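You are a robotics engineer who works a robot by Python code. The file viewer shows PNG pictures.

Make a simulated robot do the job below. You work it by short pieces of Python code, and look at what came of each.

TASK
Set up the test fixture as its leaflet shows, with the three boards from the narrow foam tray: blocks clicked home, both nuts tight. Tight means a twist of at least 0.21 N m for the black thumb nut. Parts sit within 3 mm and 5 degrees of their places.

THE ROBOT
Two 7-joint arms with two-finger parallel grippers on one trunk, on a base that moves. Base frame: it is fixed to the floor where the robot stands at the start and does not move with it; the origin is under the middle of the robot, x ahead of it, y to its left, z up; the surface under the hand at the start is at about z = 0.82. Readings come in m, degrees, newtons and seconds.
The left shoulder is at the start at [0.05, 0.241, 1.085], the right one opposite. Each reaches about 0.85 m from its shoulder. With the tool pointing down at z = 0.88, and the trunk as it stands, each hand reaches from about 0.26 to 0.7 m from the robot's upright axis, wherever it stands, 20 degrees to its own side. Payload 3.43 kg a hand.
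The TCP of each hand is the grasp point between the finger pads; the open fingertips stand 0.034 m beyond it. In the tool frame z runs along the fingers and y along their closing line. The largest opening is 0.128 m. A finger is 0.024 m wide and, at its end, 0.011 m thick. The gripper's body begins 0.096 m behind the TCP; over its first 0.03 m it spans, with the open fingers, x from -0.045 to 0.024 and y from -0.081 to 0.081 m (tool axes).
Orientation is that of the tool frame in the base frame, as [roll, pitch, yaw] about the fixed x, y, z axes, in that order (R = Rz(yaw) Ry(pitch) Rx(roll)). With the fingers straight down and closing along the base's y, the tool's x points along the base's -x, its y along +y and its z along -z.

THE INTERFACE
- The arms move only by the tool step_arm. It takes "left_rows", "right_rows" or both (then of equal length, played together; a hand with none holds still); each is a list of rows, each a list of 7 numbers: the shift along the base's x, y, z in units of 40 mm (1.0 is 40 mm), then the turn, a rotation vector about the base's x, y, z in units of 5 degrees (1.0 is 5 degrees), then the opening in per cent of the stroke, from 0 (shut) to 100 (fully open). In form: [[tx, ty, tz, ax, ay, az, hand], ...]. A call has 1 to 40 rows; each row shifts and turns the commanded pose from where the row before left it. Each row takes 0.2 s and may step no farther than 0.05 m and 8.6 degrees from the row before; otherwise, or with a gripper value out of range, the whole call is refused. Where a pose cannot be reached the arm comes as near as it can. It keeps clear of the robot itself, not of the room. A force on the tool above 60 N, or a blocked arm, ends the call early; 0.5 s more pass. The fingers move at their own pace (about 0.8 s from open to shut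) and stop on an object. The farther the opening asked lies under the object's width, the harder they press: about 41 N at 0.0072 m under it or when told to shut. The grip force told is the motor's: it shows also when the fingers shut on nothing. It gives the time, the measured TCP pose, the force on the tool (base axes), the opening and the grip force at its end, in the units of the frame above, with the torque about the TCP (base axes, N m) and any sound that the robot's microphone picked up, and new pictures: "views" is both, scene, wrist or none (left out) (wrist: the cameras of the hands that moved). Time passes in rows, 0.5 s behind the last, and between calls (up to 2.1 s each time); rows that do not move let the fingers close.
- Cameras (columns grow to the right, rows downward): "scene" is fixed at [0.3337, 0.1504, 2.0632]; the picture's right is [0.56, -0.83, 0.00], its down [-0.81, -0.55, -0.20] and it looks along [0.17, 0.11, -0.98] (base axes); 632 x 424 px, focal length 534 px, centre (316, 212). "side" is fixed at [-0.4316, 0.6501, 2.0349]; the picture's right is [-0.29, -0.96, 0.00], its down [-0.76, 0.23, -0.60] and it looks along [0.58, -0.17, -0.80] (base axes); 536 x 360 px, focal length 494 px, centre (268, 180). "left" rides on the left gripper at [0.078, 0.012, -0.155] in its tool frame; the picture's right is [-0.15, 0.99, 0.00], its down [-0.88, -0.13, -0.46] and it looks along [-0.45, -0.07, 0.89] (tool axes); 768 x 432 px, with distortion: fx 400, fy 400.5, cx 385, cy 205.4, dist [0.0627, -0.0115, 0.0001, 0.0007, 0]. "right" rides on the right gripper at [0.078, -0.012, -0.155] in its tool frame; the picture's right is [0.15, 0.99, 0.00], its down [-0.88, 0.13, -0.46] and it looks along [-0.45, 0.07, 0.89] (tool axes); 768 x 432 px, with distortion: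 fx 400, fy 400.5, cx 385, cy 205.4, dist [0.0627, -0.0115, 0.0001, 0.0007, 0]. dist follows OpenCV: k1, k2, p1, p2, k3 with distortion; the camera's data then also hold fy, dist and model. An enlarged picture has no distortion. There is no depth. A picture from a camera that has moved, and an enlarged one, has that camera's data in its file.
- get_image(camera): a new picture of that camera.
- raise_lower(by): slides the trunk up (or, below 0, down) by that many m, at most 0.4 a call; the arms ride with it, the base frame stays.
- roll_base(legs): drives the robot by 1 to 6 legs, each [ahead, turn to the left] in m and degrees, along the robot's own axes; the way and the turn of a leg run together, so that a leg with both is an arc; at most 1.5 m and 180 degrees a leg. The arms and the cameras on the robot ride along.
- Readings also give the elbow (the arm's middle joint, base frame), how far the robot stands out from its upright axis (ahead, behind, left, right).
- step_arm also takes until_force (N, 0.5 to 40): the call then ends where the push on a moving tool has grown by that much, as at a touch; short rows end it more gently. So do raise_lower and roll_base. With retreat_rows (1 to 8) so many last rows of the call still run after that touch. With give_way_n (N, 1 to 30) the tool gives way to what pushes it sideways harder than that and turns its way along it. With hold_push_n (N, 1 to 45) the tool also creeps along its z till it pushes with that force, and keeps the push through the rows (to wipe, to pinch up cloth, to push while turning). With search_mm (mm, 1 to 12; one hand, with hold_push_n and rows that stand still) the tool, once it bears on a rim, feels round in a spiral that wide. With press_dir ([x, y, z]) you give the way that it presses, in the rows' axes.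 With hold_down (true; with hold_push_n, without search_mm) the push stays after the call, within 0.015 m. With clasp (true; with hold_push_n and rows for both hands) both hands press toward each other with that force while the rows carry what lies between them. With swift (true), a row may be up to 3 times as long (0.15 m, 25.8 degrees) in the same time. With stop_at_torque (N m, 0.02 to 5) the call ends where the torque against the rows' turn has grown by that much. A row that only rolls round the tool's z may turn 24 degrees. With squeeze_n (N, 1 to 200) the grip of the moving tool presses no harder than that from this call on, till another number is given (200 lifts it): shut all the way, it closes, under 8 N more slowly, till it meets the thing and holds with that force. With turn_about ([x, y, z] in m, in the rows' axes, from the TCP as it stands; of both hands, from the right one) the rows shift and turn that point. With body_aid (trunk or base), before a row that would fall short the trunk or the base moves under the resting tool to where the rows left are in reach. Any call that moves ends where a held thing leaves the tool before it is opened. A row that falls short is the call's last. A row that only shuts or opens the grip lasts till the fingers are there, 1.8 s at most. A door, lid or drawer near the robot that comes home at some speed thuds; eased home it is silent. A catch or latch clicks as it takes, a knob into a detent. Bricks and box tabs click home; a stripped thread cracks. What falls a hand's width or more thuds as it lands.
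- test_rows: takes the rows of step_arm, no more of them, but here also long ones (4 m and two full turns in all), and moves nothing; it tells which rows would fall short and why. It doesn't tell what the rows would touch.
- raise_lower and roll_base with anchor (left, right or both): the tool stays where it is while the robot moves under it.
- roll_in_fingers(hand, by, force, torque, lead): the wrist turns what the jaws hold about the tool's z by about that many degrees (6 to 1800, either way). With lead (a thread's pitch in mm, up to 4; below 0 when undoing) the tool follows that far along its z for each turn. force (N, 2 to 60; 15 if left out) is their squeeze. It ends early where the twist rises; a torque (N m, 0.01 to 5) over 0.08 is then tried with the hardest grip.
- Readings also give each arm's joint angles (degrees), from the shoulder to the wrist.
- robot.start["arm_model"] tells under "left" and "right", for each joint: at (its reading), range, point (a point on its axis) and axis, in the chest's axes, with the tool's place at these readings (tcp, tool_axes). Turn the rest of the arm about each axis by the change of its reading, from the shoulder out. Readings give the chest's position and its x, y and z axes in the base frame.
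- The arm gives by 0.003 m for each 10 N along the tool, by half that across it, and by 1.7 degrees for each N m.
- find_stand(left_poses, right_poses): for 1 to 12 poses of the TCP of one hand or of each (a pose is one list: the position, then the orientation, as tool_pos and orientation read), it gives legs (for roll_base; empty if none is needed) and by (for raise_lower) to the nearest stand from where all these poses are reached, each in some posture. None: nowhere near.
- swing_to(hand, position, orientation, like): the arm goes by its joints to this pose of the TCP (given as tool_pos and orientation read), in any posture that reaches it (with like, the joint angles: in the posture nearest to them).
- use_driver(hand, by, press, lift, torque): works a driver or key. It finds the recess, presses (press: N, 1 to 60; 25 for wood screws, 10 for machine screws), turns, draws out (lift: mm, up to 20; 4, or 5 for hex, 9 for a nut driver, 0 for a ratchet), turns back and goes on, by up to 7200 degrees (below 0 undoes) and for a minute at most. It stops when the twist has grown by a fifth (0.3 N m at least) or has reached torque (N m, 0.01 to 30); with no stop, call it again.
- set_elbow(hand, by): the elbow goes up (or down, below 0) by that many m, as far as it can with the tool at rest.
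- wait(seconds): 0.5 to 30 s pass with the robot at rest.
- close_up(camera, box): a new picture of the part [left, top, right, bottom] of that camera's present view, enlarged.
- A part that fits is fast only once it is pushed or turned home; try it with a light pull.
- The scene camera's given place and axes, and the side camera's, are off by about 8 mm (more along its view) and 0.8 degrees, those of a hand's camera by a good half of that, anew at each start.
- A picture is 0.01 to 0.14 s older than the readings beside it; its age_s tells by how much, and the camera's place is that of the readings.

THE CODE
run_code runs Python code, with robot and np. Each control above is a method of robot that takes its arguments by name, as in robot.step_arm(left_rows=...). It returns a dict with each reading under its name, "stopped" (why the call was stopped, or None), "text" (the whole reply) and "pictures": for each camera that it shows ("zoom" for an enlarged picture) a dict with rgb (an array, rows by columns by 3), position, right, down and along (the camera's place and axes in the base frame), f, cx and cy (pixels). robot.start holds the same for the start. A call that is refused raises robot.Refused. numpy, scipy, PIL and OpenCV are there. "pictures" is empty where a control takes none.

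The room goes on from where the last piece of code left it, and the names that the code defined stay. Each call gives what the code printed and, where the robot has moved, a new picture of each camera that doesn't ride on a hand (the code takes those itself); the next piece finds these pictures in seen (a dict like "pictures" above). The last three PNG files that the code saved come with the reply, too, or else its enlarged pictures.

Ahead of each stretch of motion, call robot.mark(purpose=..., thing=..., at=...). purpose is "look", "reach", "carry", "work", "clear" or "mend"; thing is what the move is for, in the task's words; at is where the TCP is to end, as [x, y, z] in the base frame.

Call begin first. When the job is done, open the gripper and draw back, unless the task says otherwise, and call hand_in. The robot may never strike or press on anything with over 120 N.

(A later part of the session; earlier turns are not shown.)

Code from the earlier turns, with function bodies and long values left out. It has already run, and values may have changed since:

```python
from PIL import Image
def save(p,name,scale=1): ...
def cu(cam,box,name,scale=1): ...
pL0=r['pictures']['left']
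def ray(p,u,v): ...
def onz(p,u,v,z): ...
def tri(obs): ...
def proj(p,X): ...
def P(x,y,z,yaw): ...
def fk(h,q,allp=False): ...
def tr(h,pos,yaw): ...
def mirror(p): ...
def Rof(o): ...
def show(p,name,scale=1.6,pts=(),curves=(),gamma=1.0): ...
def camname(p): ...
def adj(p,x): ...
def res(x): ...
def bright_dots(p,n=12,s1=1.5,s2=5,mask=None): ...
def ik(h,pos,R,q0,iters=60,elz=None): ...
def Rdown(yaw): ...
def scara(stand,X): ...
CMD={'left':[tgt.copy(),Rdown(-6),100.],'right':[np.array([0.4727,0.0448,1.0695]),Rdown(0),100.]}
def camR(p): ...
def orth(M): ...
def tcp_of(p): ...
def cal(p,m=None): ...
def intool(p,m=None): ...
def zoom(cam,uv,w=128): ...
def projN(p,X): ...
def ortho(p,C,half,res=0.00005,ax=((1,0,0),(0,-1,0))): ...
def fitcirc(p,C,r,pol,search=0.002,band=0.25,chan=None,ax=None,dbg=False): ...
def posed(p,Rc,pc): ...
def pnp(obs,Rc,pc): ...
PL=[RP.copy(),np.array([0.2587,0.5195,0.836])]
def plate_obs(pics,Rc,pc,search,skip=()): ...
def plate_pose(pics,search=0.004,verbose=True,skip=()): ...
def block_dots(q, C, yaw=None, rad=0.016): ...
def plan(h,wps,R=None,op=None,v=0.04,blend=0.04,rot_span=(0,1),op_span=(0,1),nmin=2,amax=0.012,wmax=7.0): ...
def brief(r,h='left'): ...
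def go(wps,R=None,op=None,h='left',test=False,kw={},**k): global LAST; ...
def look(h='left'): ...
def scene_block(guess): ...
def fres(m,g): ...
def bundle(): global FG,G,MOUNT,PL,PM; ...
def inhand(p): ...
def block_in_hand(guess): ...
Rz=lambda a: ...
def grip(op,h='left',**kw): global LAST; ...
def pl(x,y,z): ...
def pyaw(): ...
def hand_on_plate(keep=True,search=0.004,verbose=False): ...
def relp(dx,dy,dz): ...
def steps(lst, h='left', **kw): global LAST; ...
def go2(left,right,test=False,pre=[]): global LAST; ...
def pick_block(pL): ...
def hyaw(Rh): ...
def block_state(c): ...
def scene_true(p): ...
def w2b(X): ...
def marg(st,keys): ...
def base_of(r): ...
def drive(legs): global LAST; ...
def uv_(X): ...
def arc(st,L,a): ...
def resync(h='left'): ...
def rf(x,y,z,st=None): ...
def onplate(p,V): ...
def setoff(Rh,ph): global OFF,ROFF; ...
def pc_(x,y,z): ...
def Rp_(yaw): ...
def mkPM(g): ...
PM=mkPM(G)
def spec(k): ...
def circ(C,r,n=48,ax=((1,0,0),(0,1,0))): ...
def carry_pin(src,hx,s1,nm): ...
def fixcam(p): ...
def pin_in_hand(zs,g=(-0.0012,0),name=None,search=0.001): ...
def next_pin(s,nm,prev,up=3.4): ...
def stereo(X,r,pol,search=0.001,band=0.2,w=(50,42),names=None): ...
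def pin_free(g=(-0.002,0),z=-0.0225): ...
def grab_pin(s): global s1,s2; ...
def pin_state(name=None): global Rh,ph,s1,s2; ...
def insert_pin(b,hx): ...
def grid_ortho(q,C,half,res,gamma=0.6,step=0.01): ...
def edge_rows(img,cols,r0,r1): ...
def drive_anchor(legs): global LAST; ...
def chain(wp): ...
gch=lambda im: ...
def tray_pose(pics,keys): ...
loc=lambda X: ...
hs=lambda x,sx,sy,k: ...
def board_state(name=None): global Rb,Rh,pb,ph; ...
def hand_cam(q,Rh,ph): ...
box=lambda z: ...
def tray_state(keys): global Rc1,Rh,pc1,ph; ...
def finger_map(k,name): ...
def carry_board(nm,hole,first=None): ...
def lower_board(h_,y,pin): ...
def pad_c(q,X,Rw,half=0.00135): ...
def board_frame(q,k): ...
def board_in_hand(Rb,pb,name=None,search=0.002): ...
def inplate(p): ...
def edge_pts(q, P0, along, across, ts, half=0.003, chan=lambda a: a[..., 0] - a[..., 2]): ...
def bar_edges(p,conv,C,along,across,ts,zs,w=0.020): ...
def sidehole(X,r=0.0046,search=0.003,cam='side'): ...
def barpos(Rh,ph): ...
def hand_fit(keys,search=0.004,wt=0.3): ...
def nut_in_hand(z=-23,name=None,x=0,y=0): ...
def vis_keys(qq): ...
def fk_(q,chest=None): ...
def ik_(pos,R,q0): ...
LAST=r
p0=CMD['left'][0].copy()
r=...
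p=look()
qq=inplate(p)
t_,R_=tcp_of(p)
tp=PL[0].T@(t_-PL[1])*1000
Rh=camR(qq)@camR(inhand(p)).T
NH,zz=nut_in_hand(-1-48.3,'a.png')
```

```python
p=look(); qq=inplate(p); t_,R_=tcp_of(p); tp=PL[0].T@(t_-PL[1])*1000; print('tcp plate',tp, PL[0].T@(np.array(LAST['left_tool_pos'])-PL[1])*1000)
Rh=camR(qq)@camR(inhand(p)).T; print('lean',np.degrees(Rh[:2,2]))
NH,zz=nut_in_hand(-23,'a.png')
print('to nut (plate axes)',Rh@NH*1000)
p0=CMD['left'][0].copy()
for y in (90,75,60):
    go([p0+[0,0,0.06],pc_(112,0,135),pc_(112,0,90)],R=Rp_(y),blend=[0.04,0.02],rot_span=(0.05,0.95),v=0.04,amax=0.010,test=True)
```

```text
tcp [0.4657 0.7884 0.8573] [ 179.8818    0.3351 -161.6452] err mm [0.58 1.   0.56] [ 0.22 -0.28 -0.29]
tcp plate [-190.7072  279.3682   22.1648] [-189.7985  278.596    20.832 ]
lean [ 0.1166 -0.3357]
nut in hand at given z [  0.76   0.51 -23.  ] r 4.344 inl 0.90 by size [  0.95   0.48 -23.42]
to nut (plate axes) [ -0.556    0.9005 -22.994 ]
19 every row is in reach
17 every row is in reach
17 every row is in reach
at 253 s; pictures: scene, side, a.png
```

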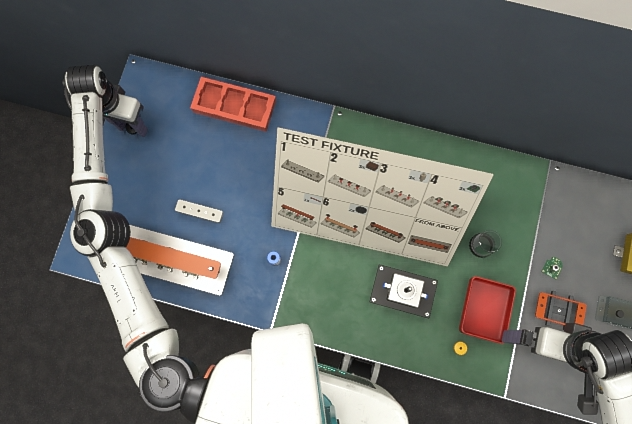

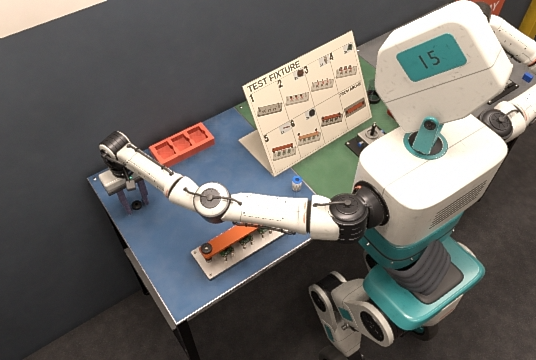

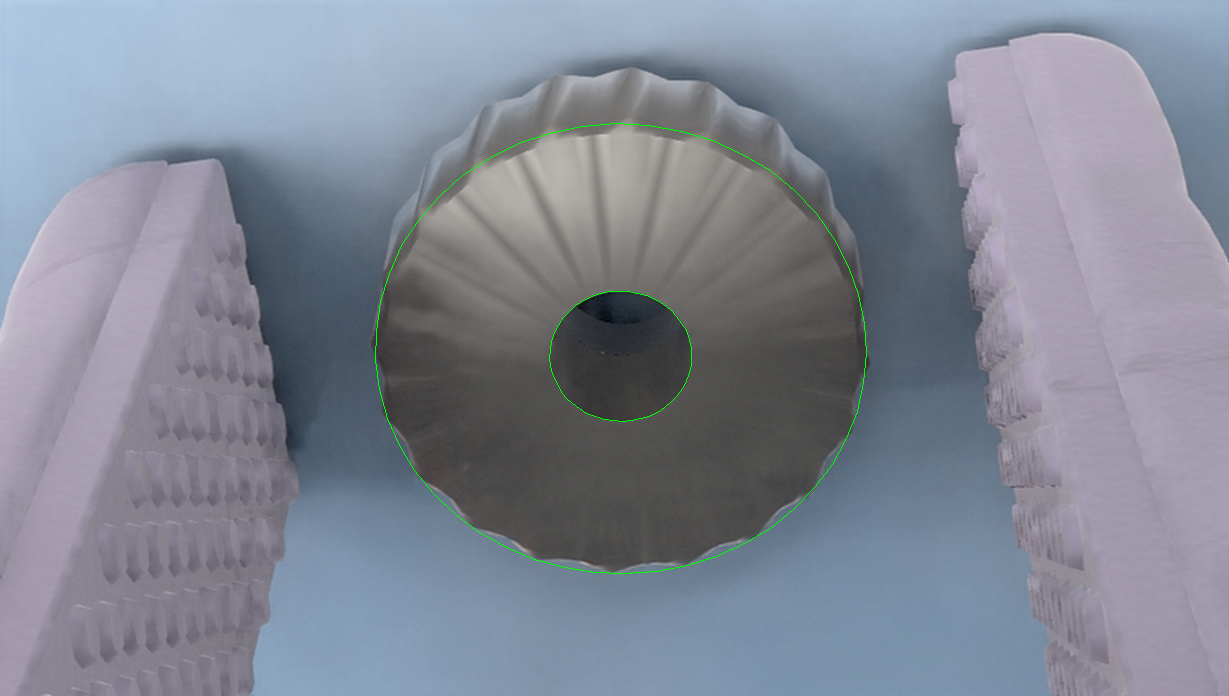

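```python
steps([(-0.35,0.5,0,(-0.1,0,0),30),(0,0,0,0,24),(0,0,0,0,10),(0,0,0,0,0)],squeeze_n=20)
NH,zz=nut_in_hand(-23,'a.png')
if 0.026<LAST['left_width']<0.032 and LAST['left_grasp_force']>12:
    robot.mark(purpose='carry',thing='second black thumb nut',at=list(map(float,pl(112,0,95))))
    p0=CMD['left'][0].copy()
    go([p0+[0,0,0.06],pc_(111.3,0.3,135),pc_(111.3,0.3,107)],R=Rp_(88),blend=[0.04,0.025],rot_span=(0.05,0.95),v=0.04,amax=0.010)
```

```text
t 254.1 stopped None pos [0.4638, 0.7895, 0.8573] [180.0, -0.1, -161.5] F [0.2, -0.1, 0.1] T [0.03, 0.03, -0.02] w 0.0292 gf 19.5 q [84.3, 47.8, -65.7, 27.5, 70.4, -95.8, -21.4] chest [0.1303, 0.0638, 1.0847]
{'left_mean force': [-0.16, -0.05, -0.08], 'right_mean force': [-0.16, 0.16, 0.0], "left joints allow a turn about the tool's z of": [150.0, -190.0], 'stops so far': 1}
nut in hand at given z [  0.3   -0.03 -23.  ] r 4.357 inl 0.81 by size [  0.26  -0.02 -22.92]
t 258.0 stopped None pos [0.2969, 0.4134, 0.9411] [180.0, 0.0, -73.6] F [0.4, -0.5, -0.3] T [0.02, 0.02, 0.02] w 0.0289 gf 19.7 q [81.4, 76.0, -55.8, 141.4, 109.5, -107.5, 156.4] chest [0.1297, 0.063, 1.0841]
{"left joints allow a turn about the tool's z of": [330.0, -10.0], 'stops so far': 1}
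at 258 s; pictures: scene, side, a.png
```

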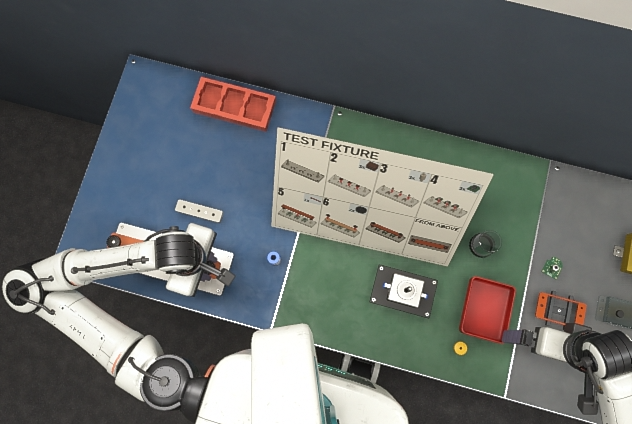

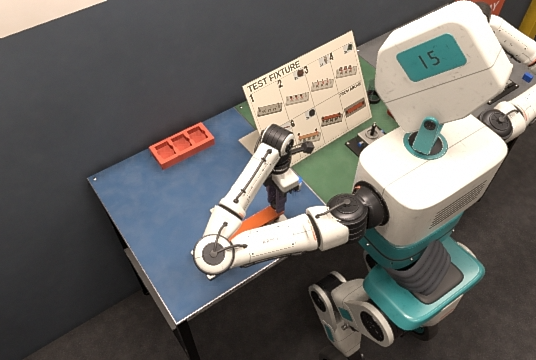

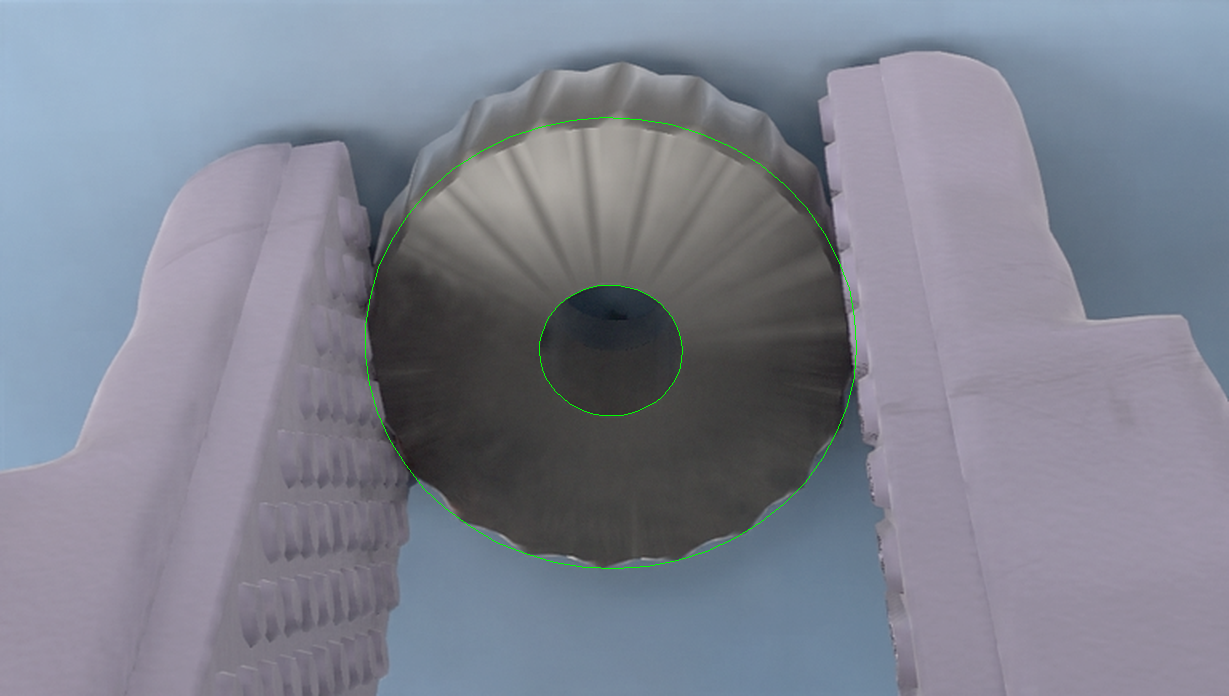

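```python
p=look(); qq=inplate(p); show(p,'a.png',1.6,pts=[projN(qq,PM[k]) for k in vis_keys(qq)])
NH,zz=nut_in_hand(-23,'b.png')
Rh,ph,Rc,pc,p=hand_fit(vis_keys(qq))
print('nut top',(ph+Rh@NH)*1000,'bottom',(ph+Rh@(NH-[0,0,0.015]))*1000)
```

```text
tcp [0.2962 0.4142 0.9416] [179.918    0.0246 -73.6226] err mm [-1.61  1.14 -0.75] [ 0.    0.09 -0.26]
nut in hand at given z [  0.37  -0.03 -23.  ] r 4.353 inl 0.76 by size [  0.41  -0.04 -23.09]
tcp [0.2962 0.4142 0.9416] [179.918    0.0246 -73.6226] err mm [-1.61  1.14 -0.75] [ 0.    0.09 -0.26]
['scBR', 'scFR', 'hs1', 'hs2'] corr [-0.   -0.04  0.02  1.59  0.59  0.44] hand on plate [111.4   -0.29 106.83] axis lean deg [-0.01  0.08] yaw 87.75
nut top [111.0275  -0.2841  83.8326] bottom [111.0307  -0.3057  68.8326]
at 258 s; pictures: a.png, b.png
```

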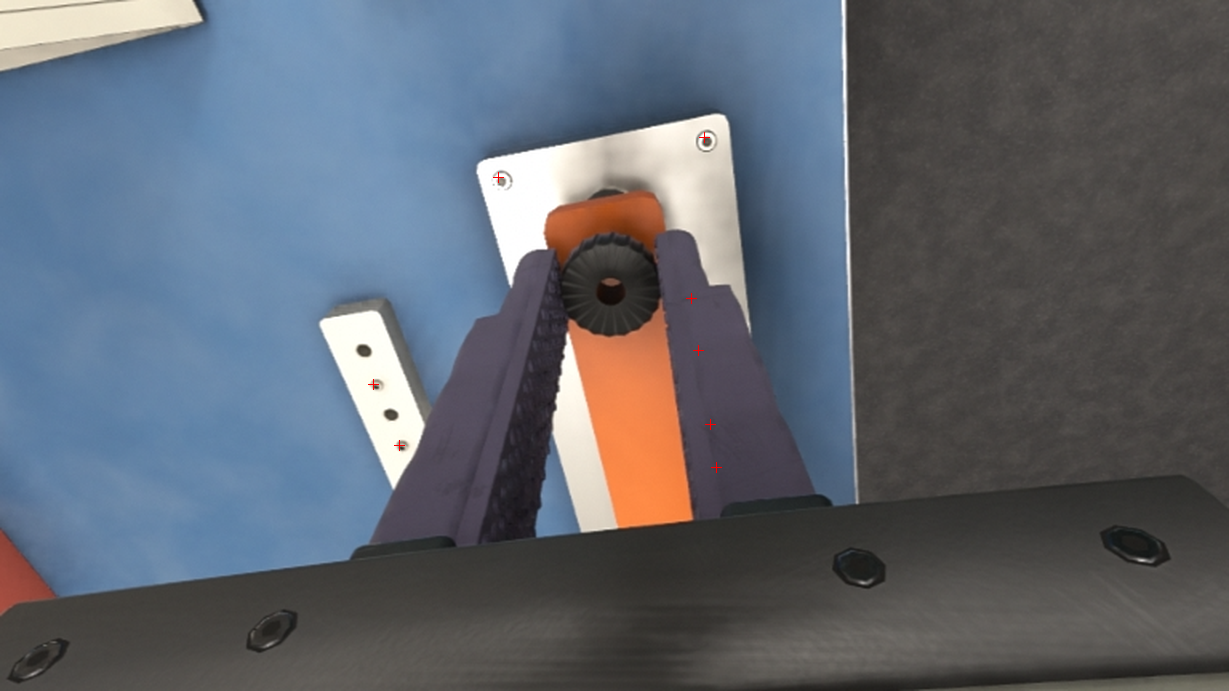

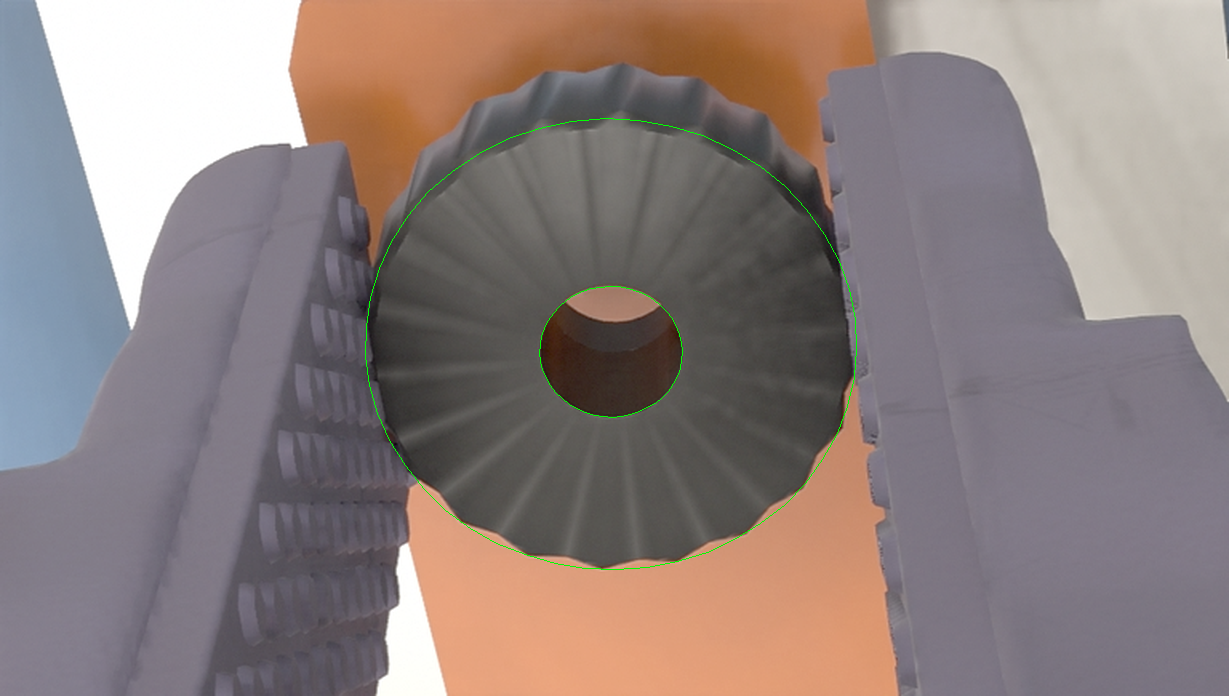

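```python
r=steps([(0.4,0.12,-1.5,0),(0.3,0.08,-2,0),(0,0,-1.5,0)]+[(0,0,-1.2,0)]*10,until_force=4)
```

```text
t 260.8 stopped stopped in row 11 (left hand): the force on the tool changed by as much as was asked; the commanded pose now lies on the row's line, as far along as the tool got pos [0.2976, 0.4132, 0.9303] [180.0, -0.1, -73.6] F [-0.2, -0.3, 0.7] T [-0.04, 0.01, -0.03] w 0.0289 gf 19.9 q [79.5, 76.6, -56.8, 142.3, 107.3, -105.8, 155.9] chest [0.1297, 0.0631, 1.0841]
{"left joints allow a turn about the tool's z of": [330.0, -10.0], 'stops so far': 1, 'stopped in row 11 (left hand)': "the force on the tool changed by as much as was asked; the commanded pose now lies on the row's line, as far along as the tool got"}
at 261 s; pictures: scene, side
```

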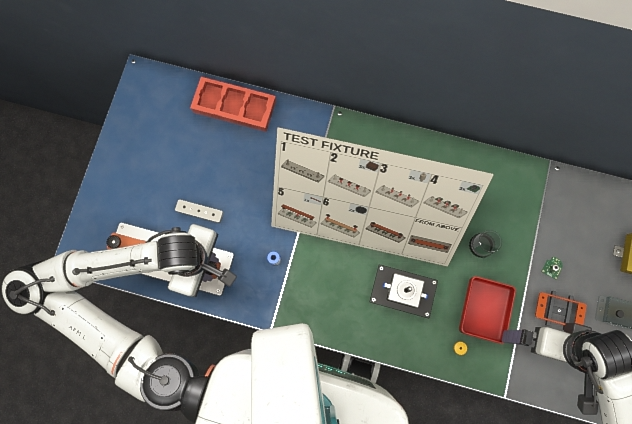

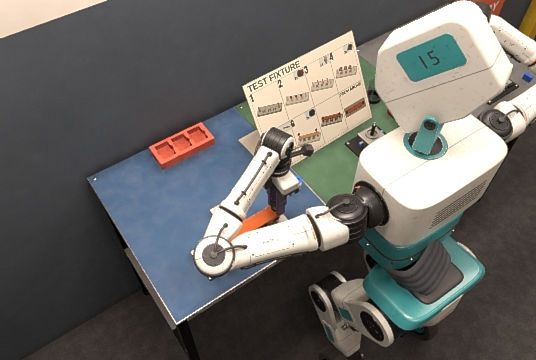

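```python
_,zz=nut_in_hand(-23,'b.png')
Rh,ph,Rc,pc,p=hand_fit(['scBR','scFR','hs1','hs2'])
print('nut top',(ph+Rh@NH)*1000,'bottom',(ph+Rh@(NH-[0,0,0.015]))*1000)
print(robot.test_rows(left_rows=[[0,0,-0.01,0,0,-4,0]]*15)['text'])
```

```text
nut in hand at given z [  0.21  -0.01 -23.  ] r 4.330 inl 0.67 by size [  0.63  -0.09 -23.98]
tcp [0.2989 0.4136 0.9295] [179.9895  -0.0726 -73.5874] err mm [0.69 1.14 4.13] [-0.07 -0.01 -0.23]
['scBR', 'scFR', 'hs1', 'hs2'] corr [-0.09 -0.04 -0.06  0.97 -1.35  0.95] hand on plate [112.24   0.01  95.2 ] axis lean deg [-0.11  0.1 ] yaw 87.71
nut top [111.9102   0.0074  72.1979] bottom [111.94    -0.02    57.1979]
every row is in reach
at 261 s; pictures: scene, side, b.png
```

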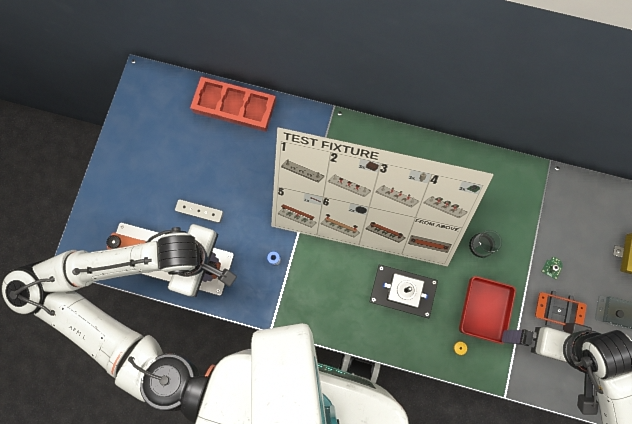

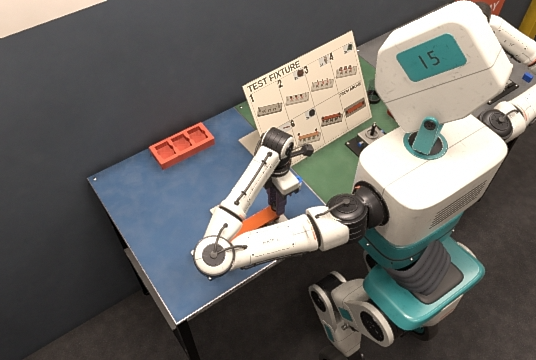

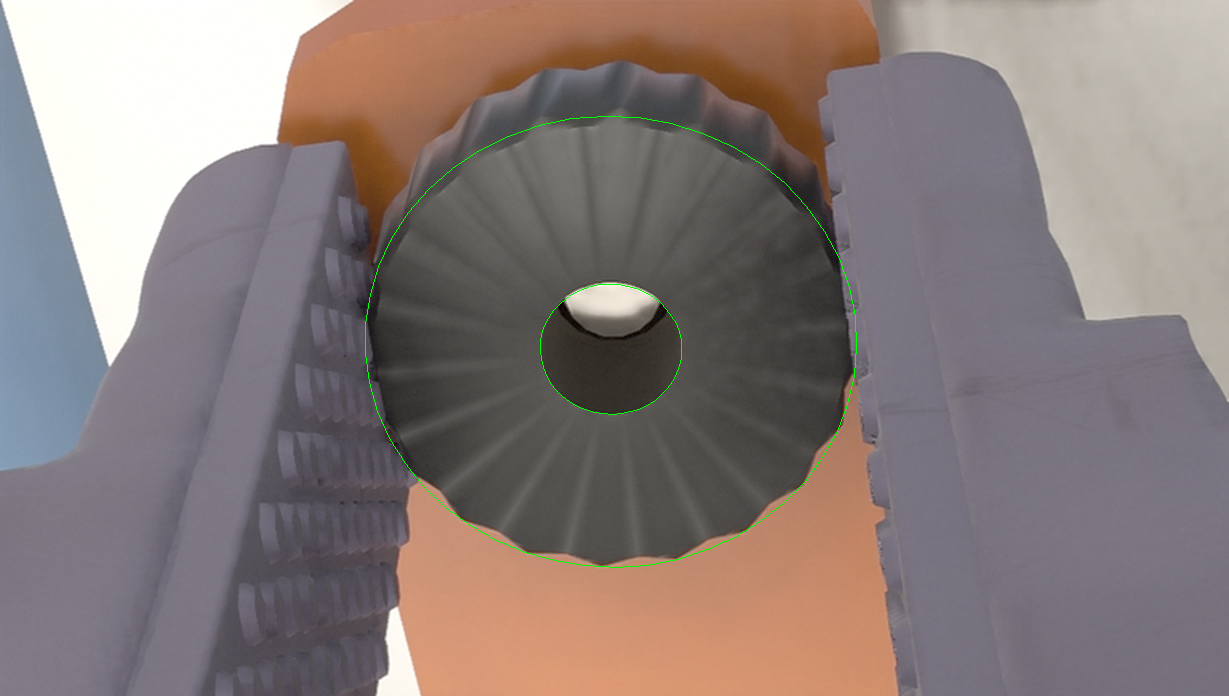

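```python
robot.mark(purpose='work',thing='black thumb nut on the right stud',at=list(map(float,pl(112,0,90))))
resync()
r=steps([(0,0,0,-10),(0,0,0,-18)]+[(0,0,0,-22)]*8+[(0,0,0,-18),(0,0,0,-10)],hold_push_n=4,stop_at_torque=0.15)
```

```text
tcp [0.2989 0.4136 0.9295] [179.9895  -0.0726 -73.5874] err mm [0.69 1.14 4.13] [-0.07 -0.01 -0.23]
t 263.8 stopped None pos [0.297, 0.4129, 0.9282] [179.9, -0.2, 54.6] F [0.3, 0.6, 2.5] T [0.02, 0.02, 0.05] w 0.0289 gf 18.9 q [65.2, 73.5, -41.2, 142.5, 105.9, -110.4, -74.5] chest [0.1297, 0.0629, 1.0841]
{"left joints allow a turn about the tool's z of": [100.0, -240.0], 'stops so far': 1}
at 264 s; pictures: scene, side
```

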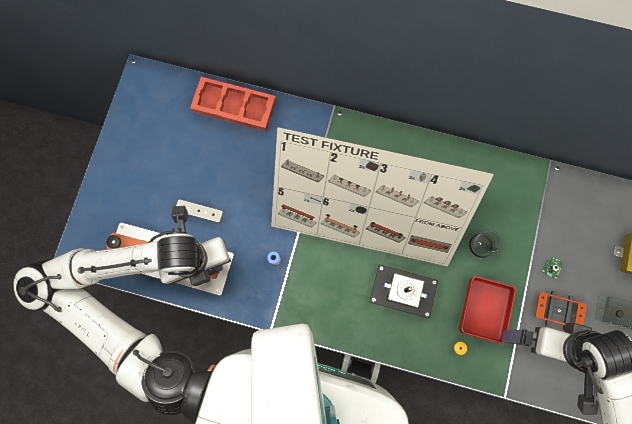

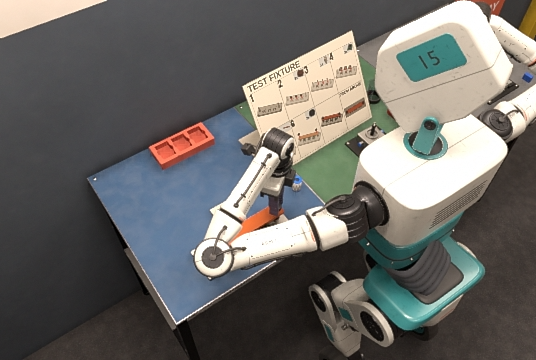

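```python
p=look(); qq=inplate(p); show(p,'a.png',1.6,pts=[projN(qq,PM[k]) for k in vis_keys(qq)])
_,zz=nut_in_hand(-23,'b.png')
Rh,ph,Rc,pc,p=hand_fit(vis_keys(qq))
print('nut top',(ph+Rh@NH)*1000,'bottom',(ph+Rh@(NH-[0,0,0.015]))*1000)
```

```text
tcp [0.295  0.4133 0.9301] [179.9713  -0.0459  54.4169] err mm [-3.23 -0.11  0.23] [-0.05  0.    0.01]
nut in hand at given z [  0.21  -0.01 -23.  ] r 4.341 inl 0.76 by size [  0.46  -0.05 -23.57]
tcp [0.295  0.4133 0.9301] [179.9713  -0.0459  54.4169] err mm [-3.23 -0.11  0.23] [-0.05  0.    0.01]
['scBR'] corr [ 0.05 -0.03  0.01  1.39  2.53  0.01] hand on plate [111.65   0.38  94.93] axis lean deg [-0.02 -0.1 ] yaw -144.21
nut top [111.8535   0.1018  71.9283] bottom [111.8594   0.1284  56.9284]
at 264 s; pictures: a.png, b.png
```

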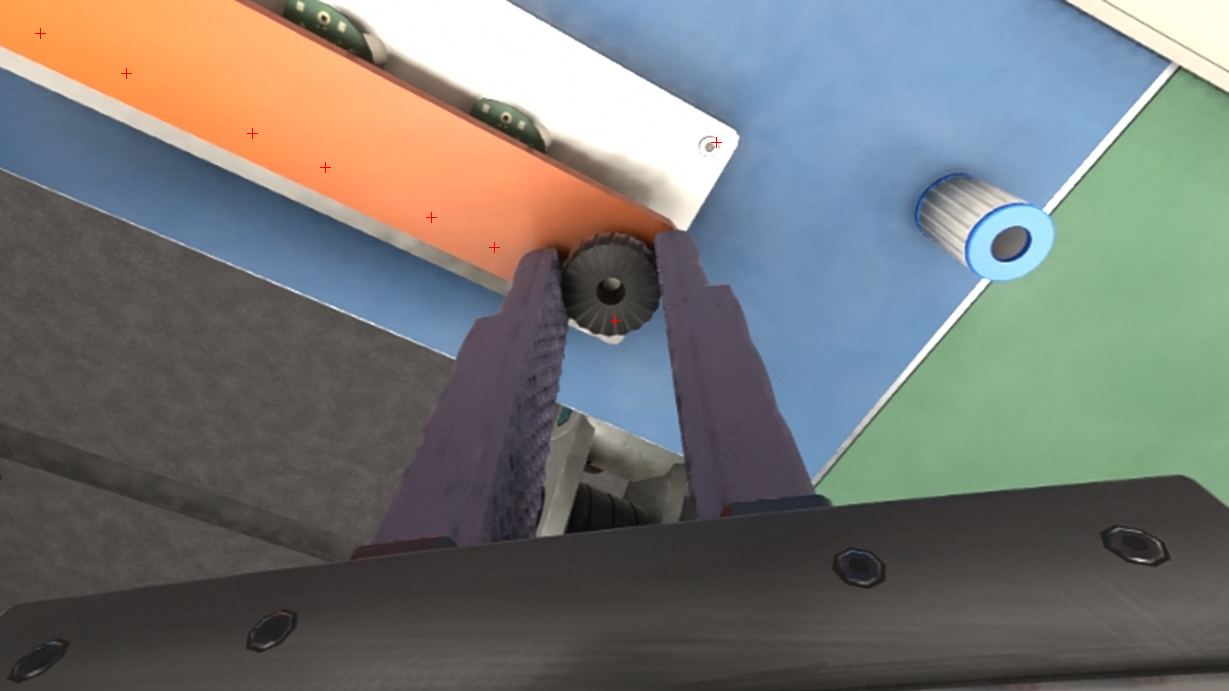

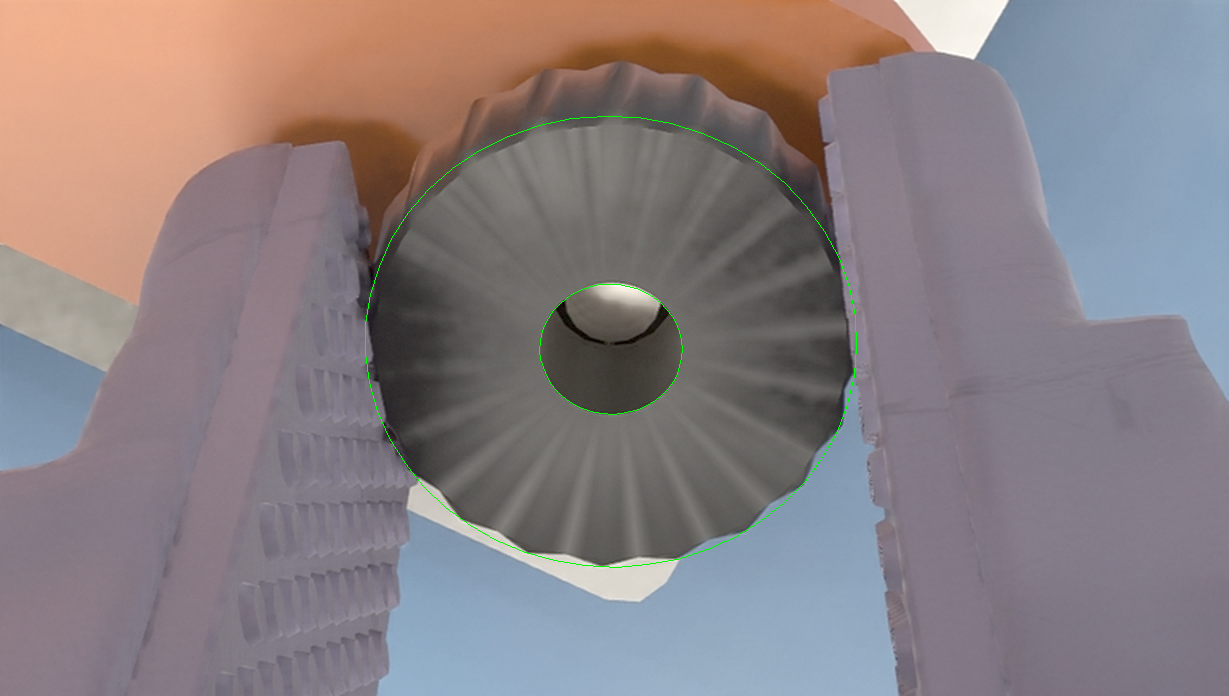

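```python
r=robot.roll_in_fingers(hand='left',by=1700,force=15,torque=0.32,lead=1.25); LAST=r; brief(r); print(r['text'][-300:])
```

```text
t 323.2 stopped the twist at the wrist rose to the torque asked for pos [0.2972, 0.4132, 0.9249] [-179.8, 0.4, 90.4] F [0.5, -0.1, -0.7] T [-0.04, 0.01, -0.01] w 0.0449 gf 0.0 q [58.0, 71.8, -34.5, 142.5, 104.7, -112.3, -38.5] chest [0.1297, 0.0631, 1.0841]
{'left_mean force': [-0.34, 0.17, 0.27], 'right_mean force': [-0.29, 0.11, 0.41], 'stops so far': 1, 'fingers rolled': 1222.0, 'strokes': 9}
, heading: [0.1313, 0.0631, 17.6]
stands out: [0.347, 0.28, 0.6, 0.612]
chest position: [0.1297, 0.0631, 1.0841]
chest axes: [[0.9521, 0.3058, 0.0], [-0.3058, 0.9521, 0.0], [0.0, 0.0, 1.0]]
stops so far: 1
fingers rolled: 1222.0
strokes: 9
stopped: the twist at the wrist rose to the torque asked for
at 323 s; pictures: scene, side
```

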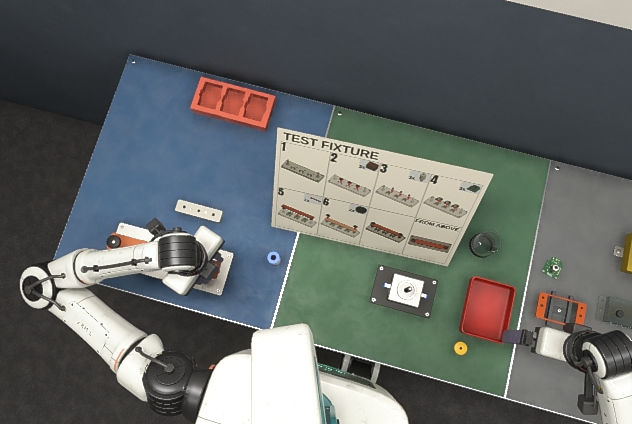

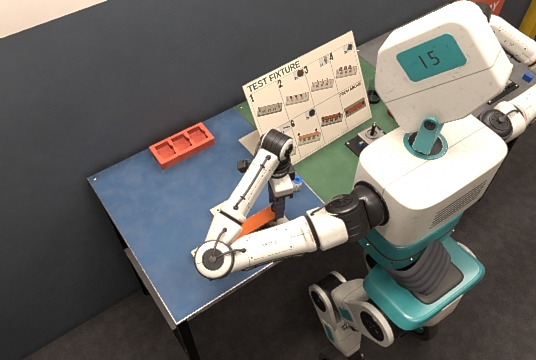

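```python
p=resync(); CMD['left'][2]=35.2; qq=inplate(p); show(p,'a.png',1.6,pts=[projN(qq,PM[k]) for k in vis_keys(qq)])
zz=zoom('left',projN(inhand(pL0),np.array([0,0,-0.023])),160); show(zz,'b.png',1.6,gamma=0.6)
Rh,ph,Rc,pc,p=hand_fit(vis_keys(qq))
q=posed(zz,Rc,pc); f=fitcirc(q,np.array([112,0,67])/1000,0.00435,+1,search=0.0007,band=0.12); print(f['X']*1000,f['r'],f['inl'])
p0=CMD['left'][0].copy()
for w in ((0,170,150),(-40,190,140),(-60,210,135),(40,150,160)):
    print(w,end=' '); go([p0+[0,0,0.05],pc_(*w)],op=70,blend=0.03,op_span=(0.25,0.9),v=0.04,amax=0.010,test=True)
```

```text
tcp [0.2958 0.4131 0.9242] [-179.8861    0.4174   90.3594] err mm [-2.49 -0.29 -5.7 ] [-0.45  0.27 35.95]
tcp [0.2958 0.4131 0.9242] [-179.8861    0.4174   90.3594] err mm [-0.71 -0.05 -0.35] [-0.01 -0.04 -0.02]
['scBR'] corr [ 0.03 -0.02  0.01  1.06  1.72  0.42] hand on plate [111.72   0.18  89.45] axis lean deg [-0.38  0.21] yaw -108.27
[111.9599   0.0214  67.    ] 0.004342683141648588 0.6944444444444444
(0, 170, 150) 11 every row is in reach
(-40, 190, 140) 12 every row is in reach
(-60, 210, 135) 12 every row is in reach
(40, 150, 160) 10 every row is in reach
at 323 s; pictures: scene, side, a.png, b.png
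```

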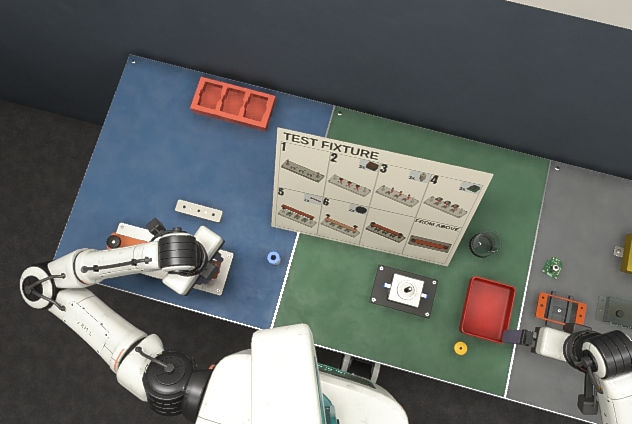

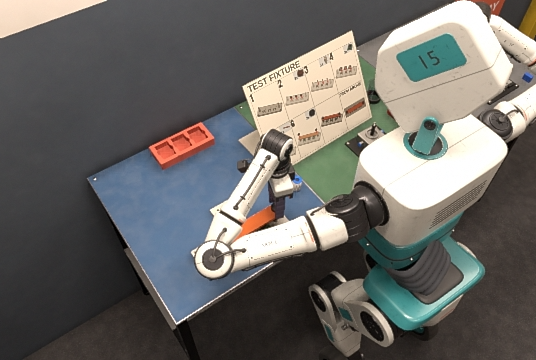

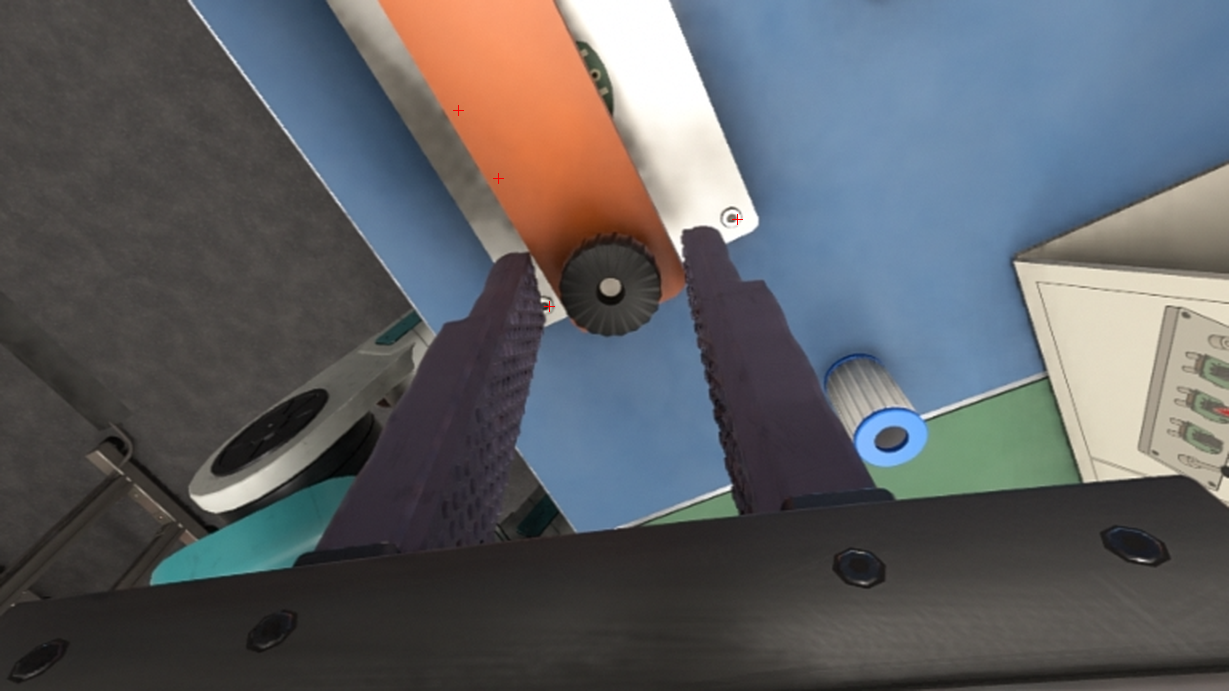

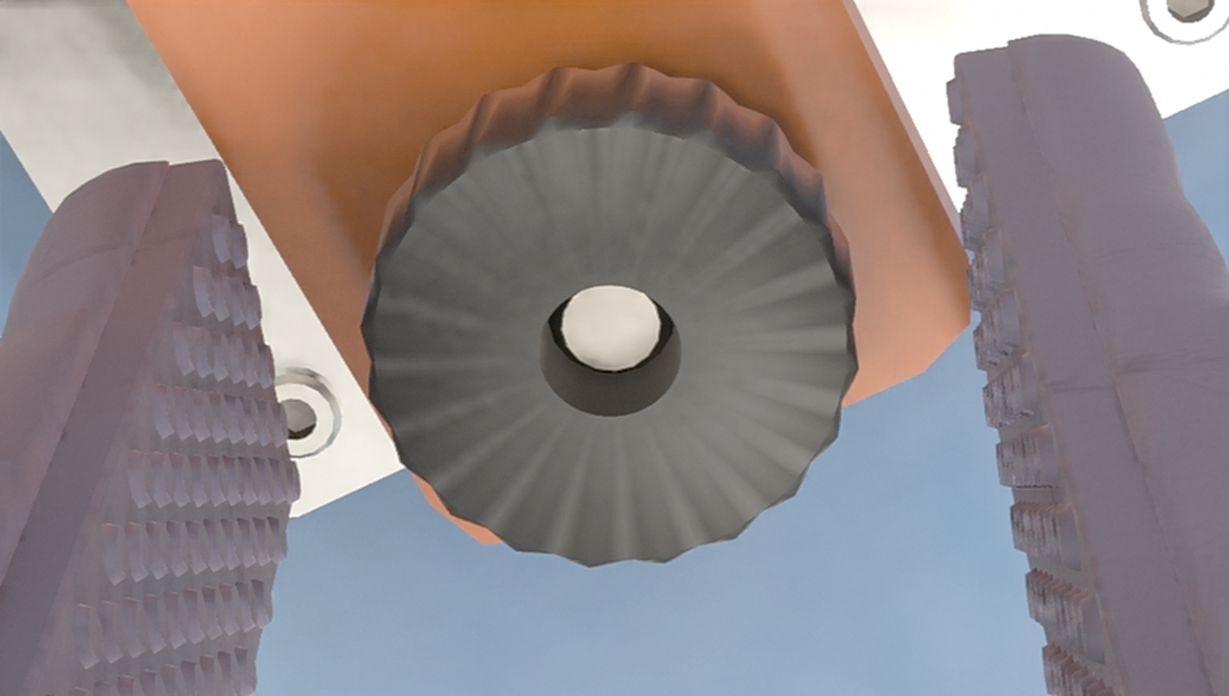

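```python
robot.mark(purpose='clear',thing='test fixture',at=list(map(float,pl(-70,190,145))))
p0=CMD['left'][0].copy()
r=go([p0+[0,0,0.05],pc_(-70,190,145)],op=100,blend=0.03,op_span=(0.25,0.95),v=0.04,amax=0.010,kw=dict(squeeze_n=200))
```

```text
t 325.9 stopped None pos [0.4211, 0.6453, 0.981] [-179.6, 0.6, 90.7] F [0.3, 0.2, 0.1] T [0.01, 0.0, 0.04] w 0.1277 gf 0.1 q [90.3, 67.0, -65.7, 82.8, 87.7, -114.7, -91.6] chest [0.1289, 0.0635, 1.0849]
{"left joints allow a turn about the tool's z of": [80.0, -260.0], 'stops so far': 1}
at 326 s; pictures: scene, side
```

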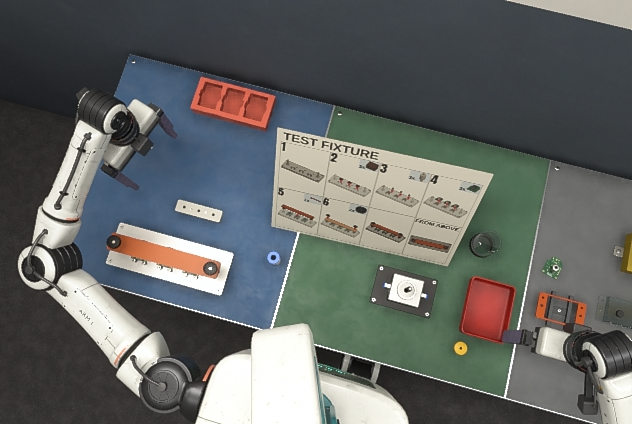

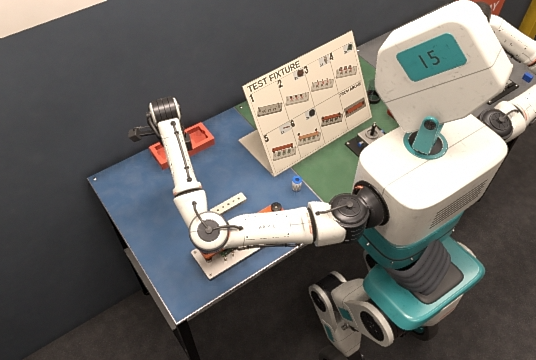

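```python
cu('scene',[95,205,245,305],'a.png',2)
cu('side',[180,190,315,280],'b.png',2.4)
a=np.hstack([robot.start['pictures']['scene']['rgb'],robot.get_image(camera='scene')['pictures']['scene']['rgb']]); Image.fromarray(a).save('c.png')
```

```text
at 326 s; pictures: a.png, b.png, c.png
```

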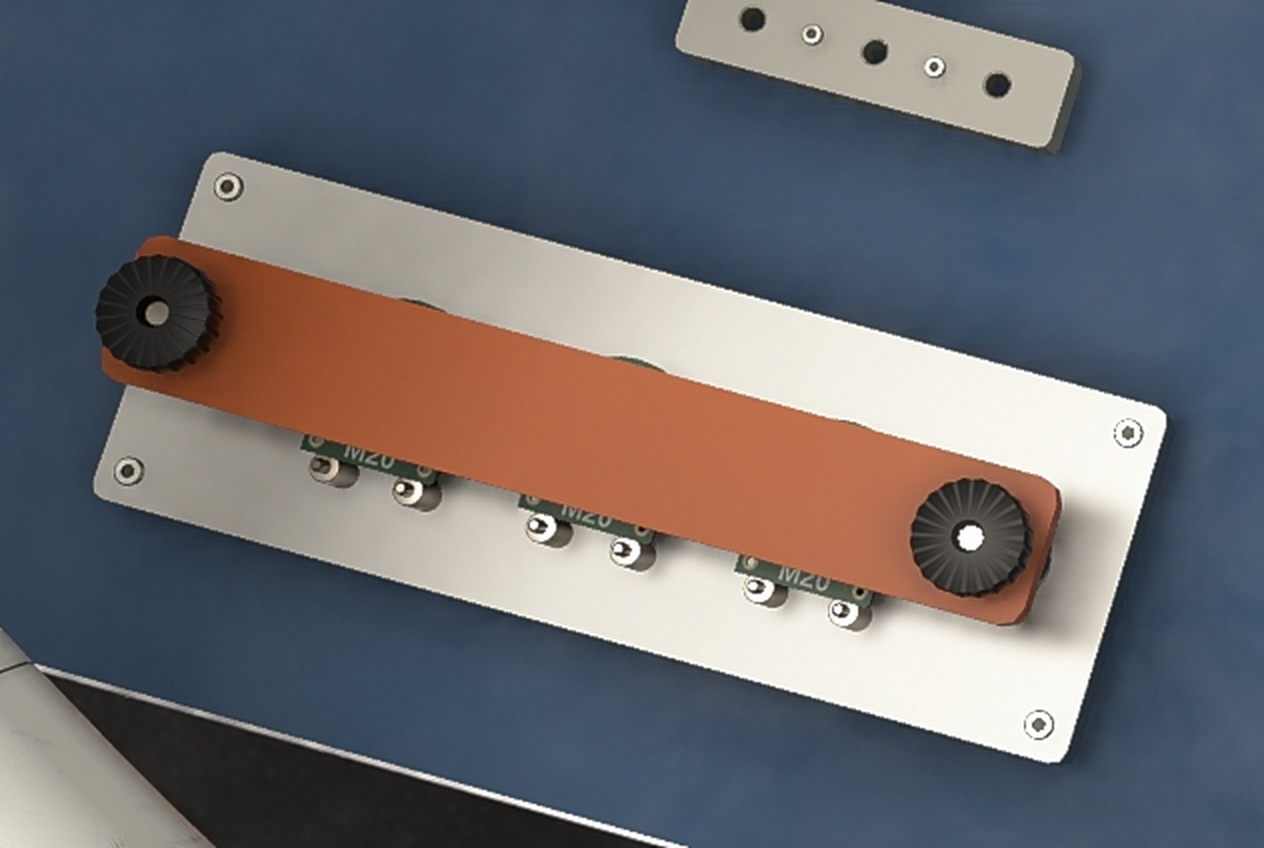

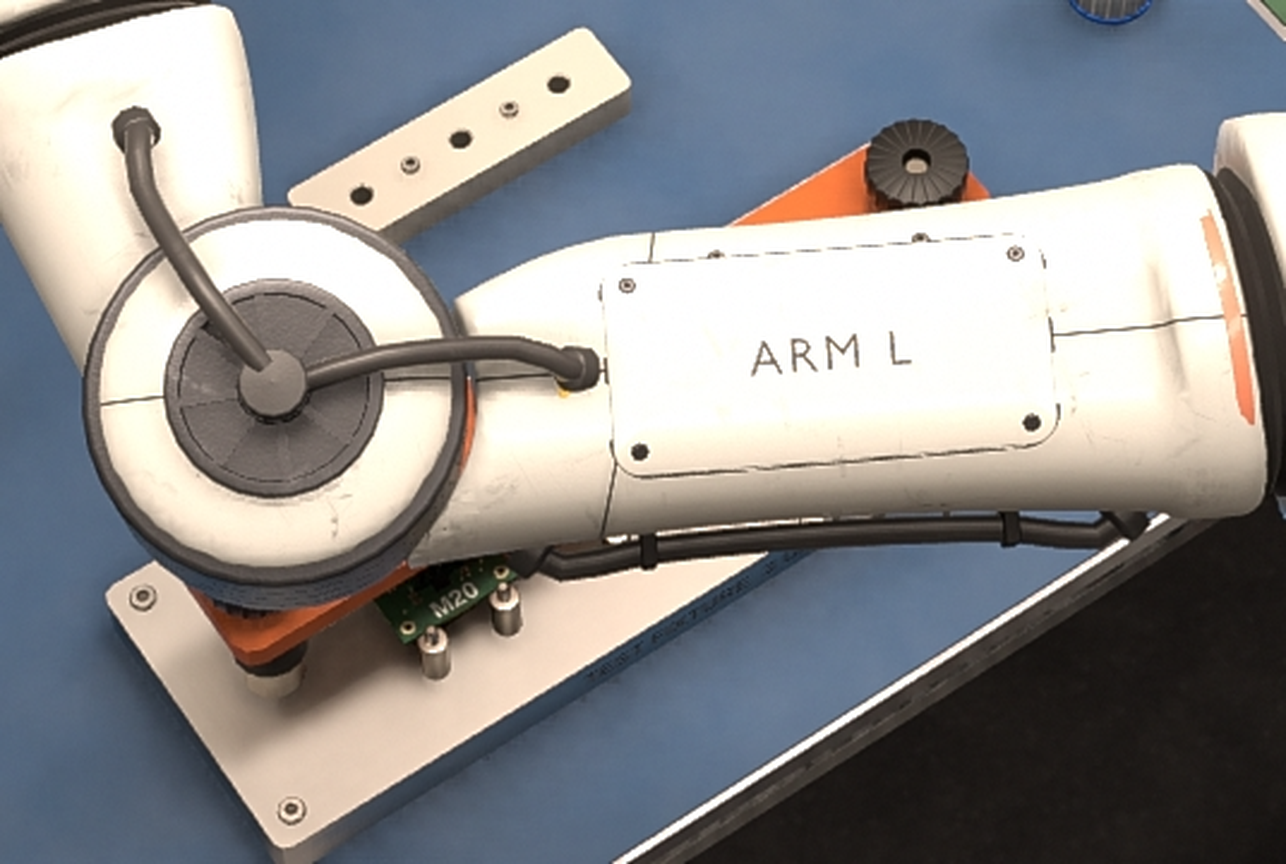

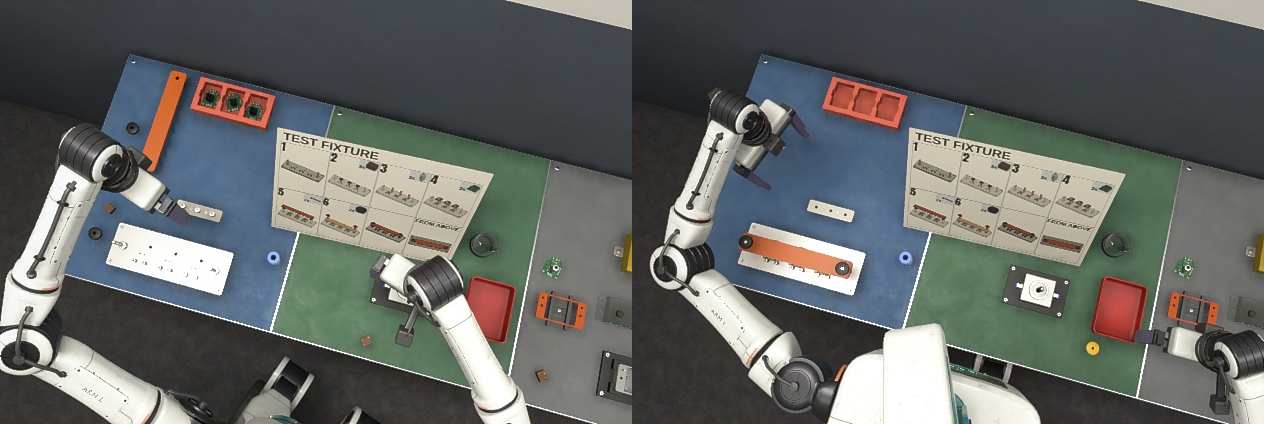

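Request:
hand_in()

```text
Handed in.
```

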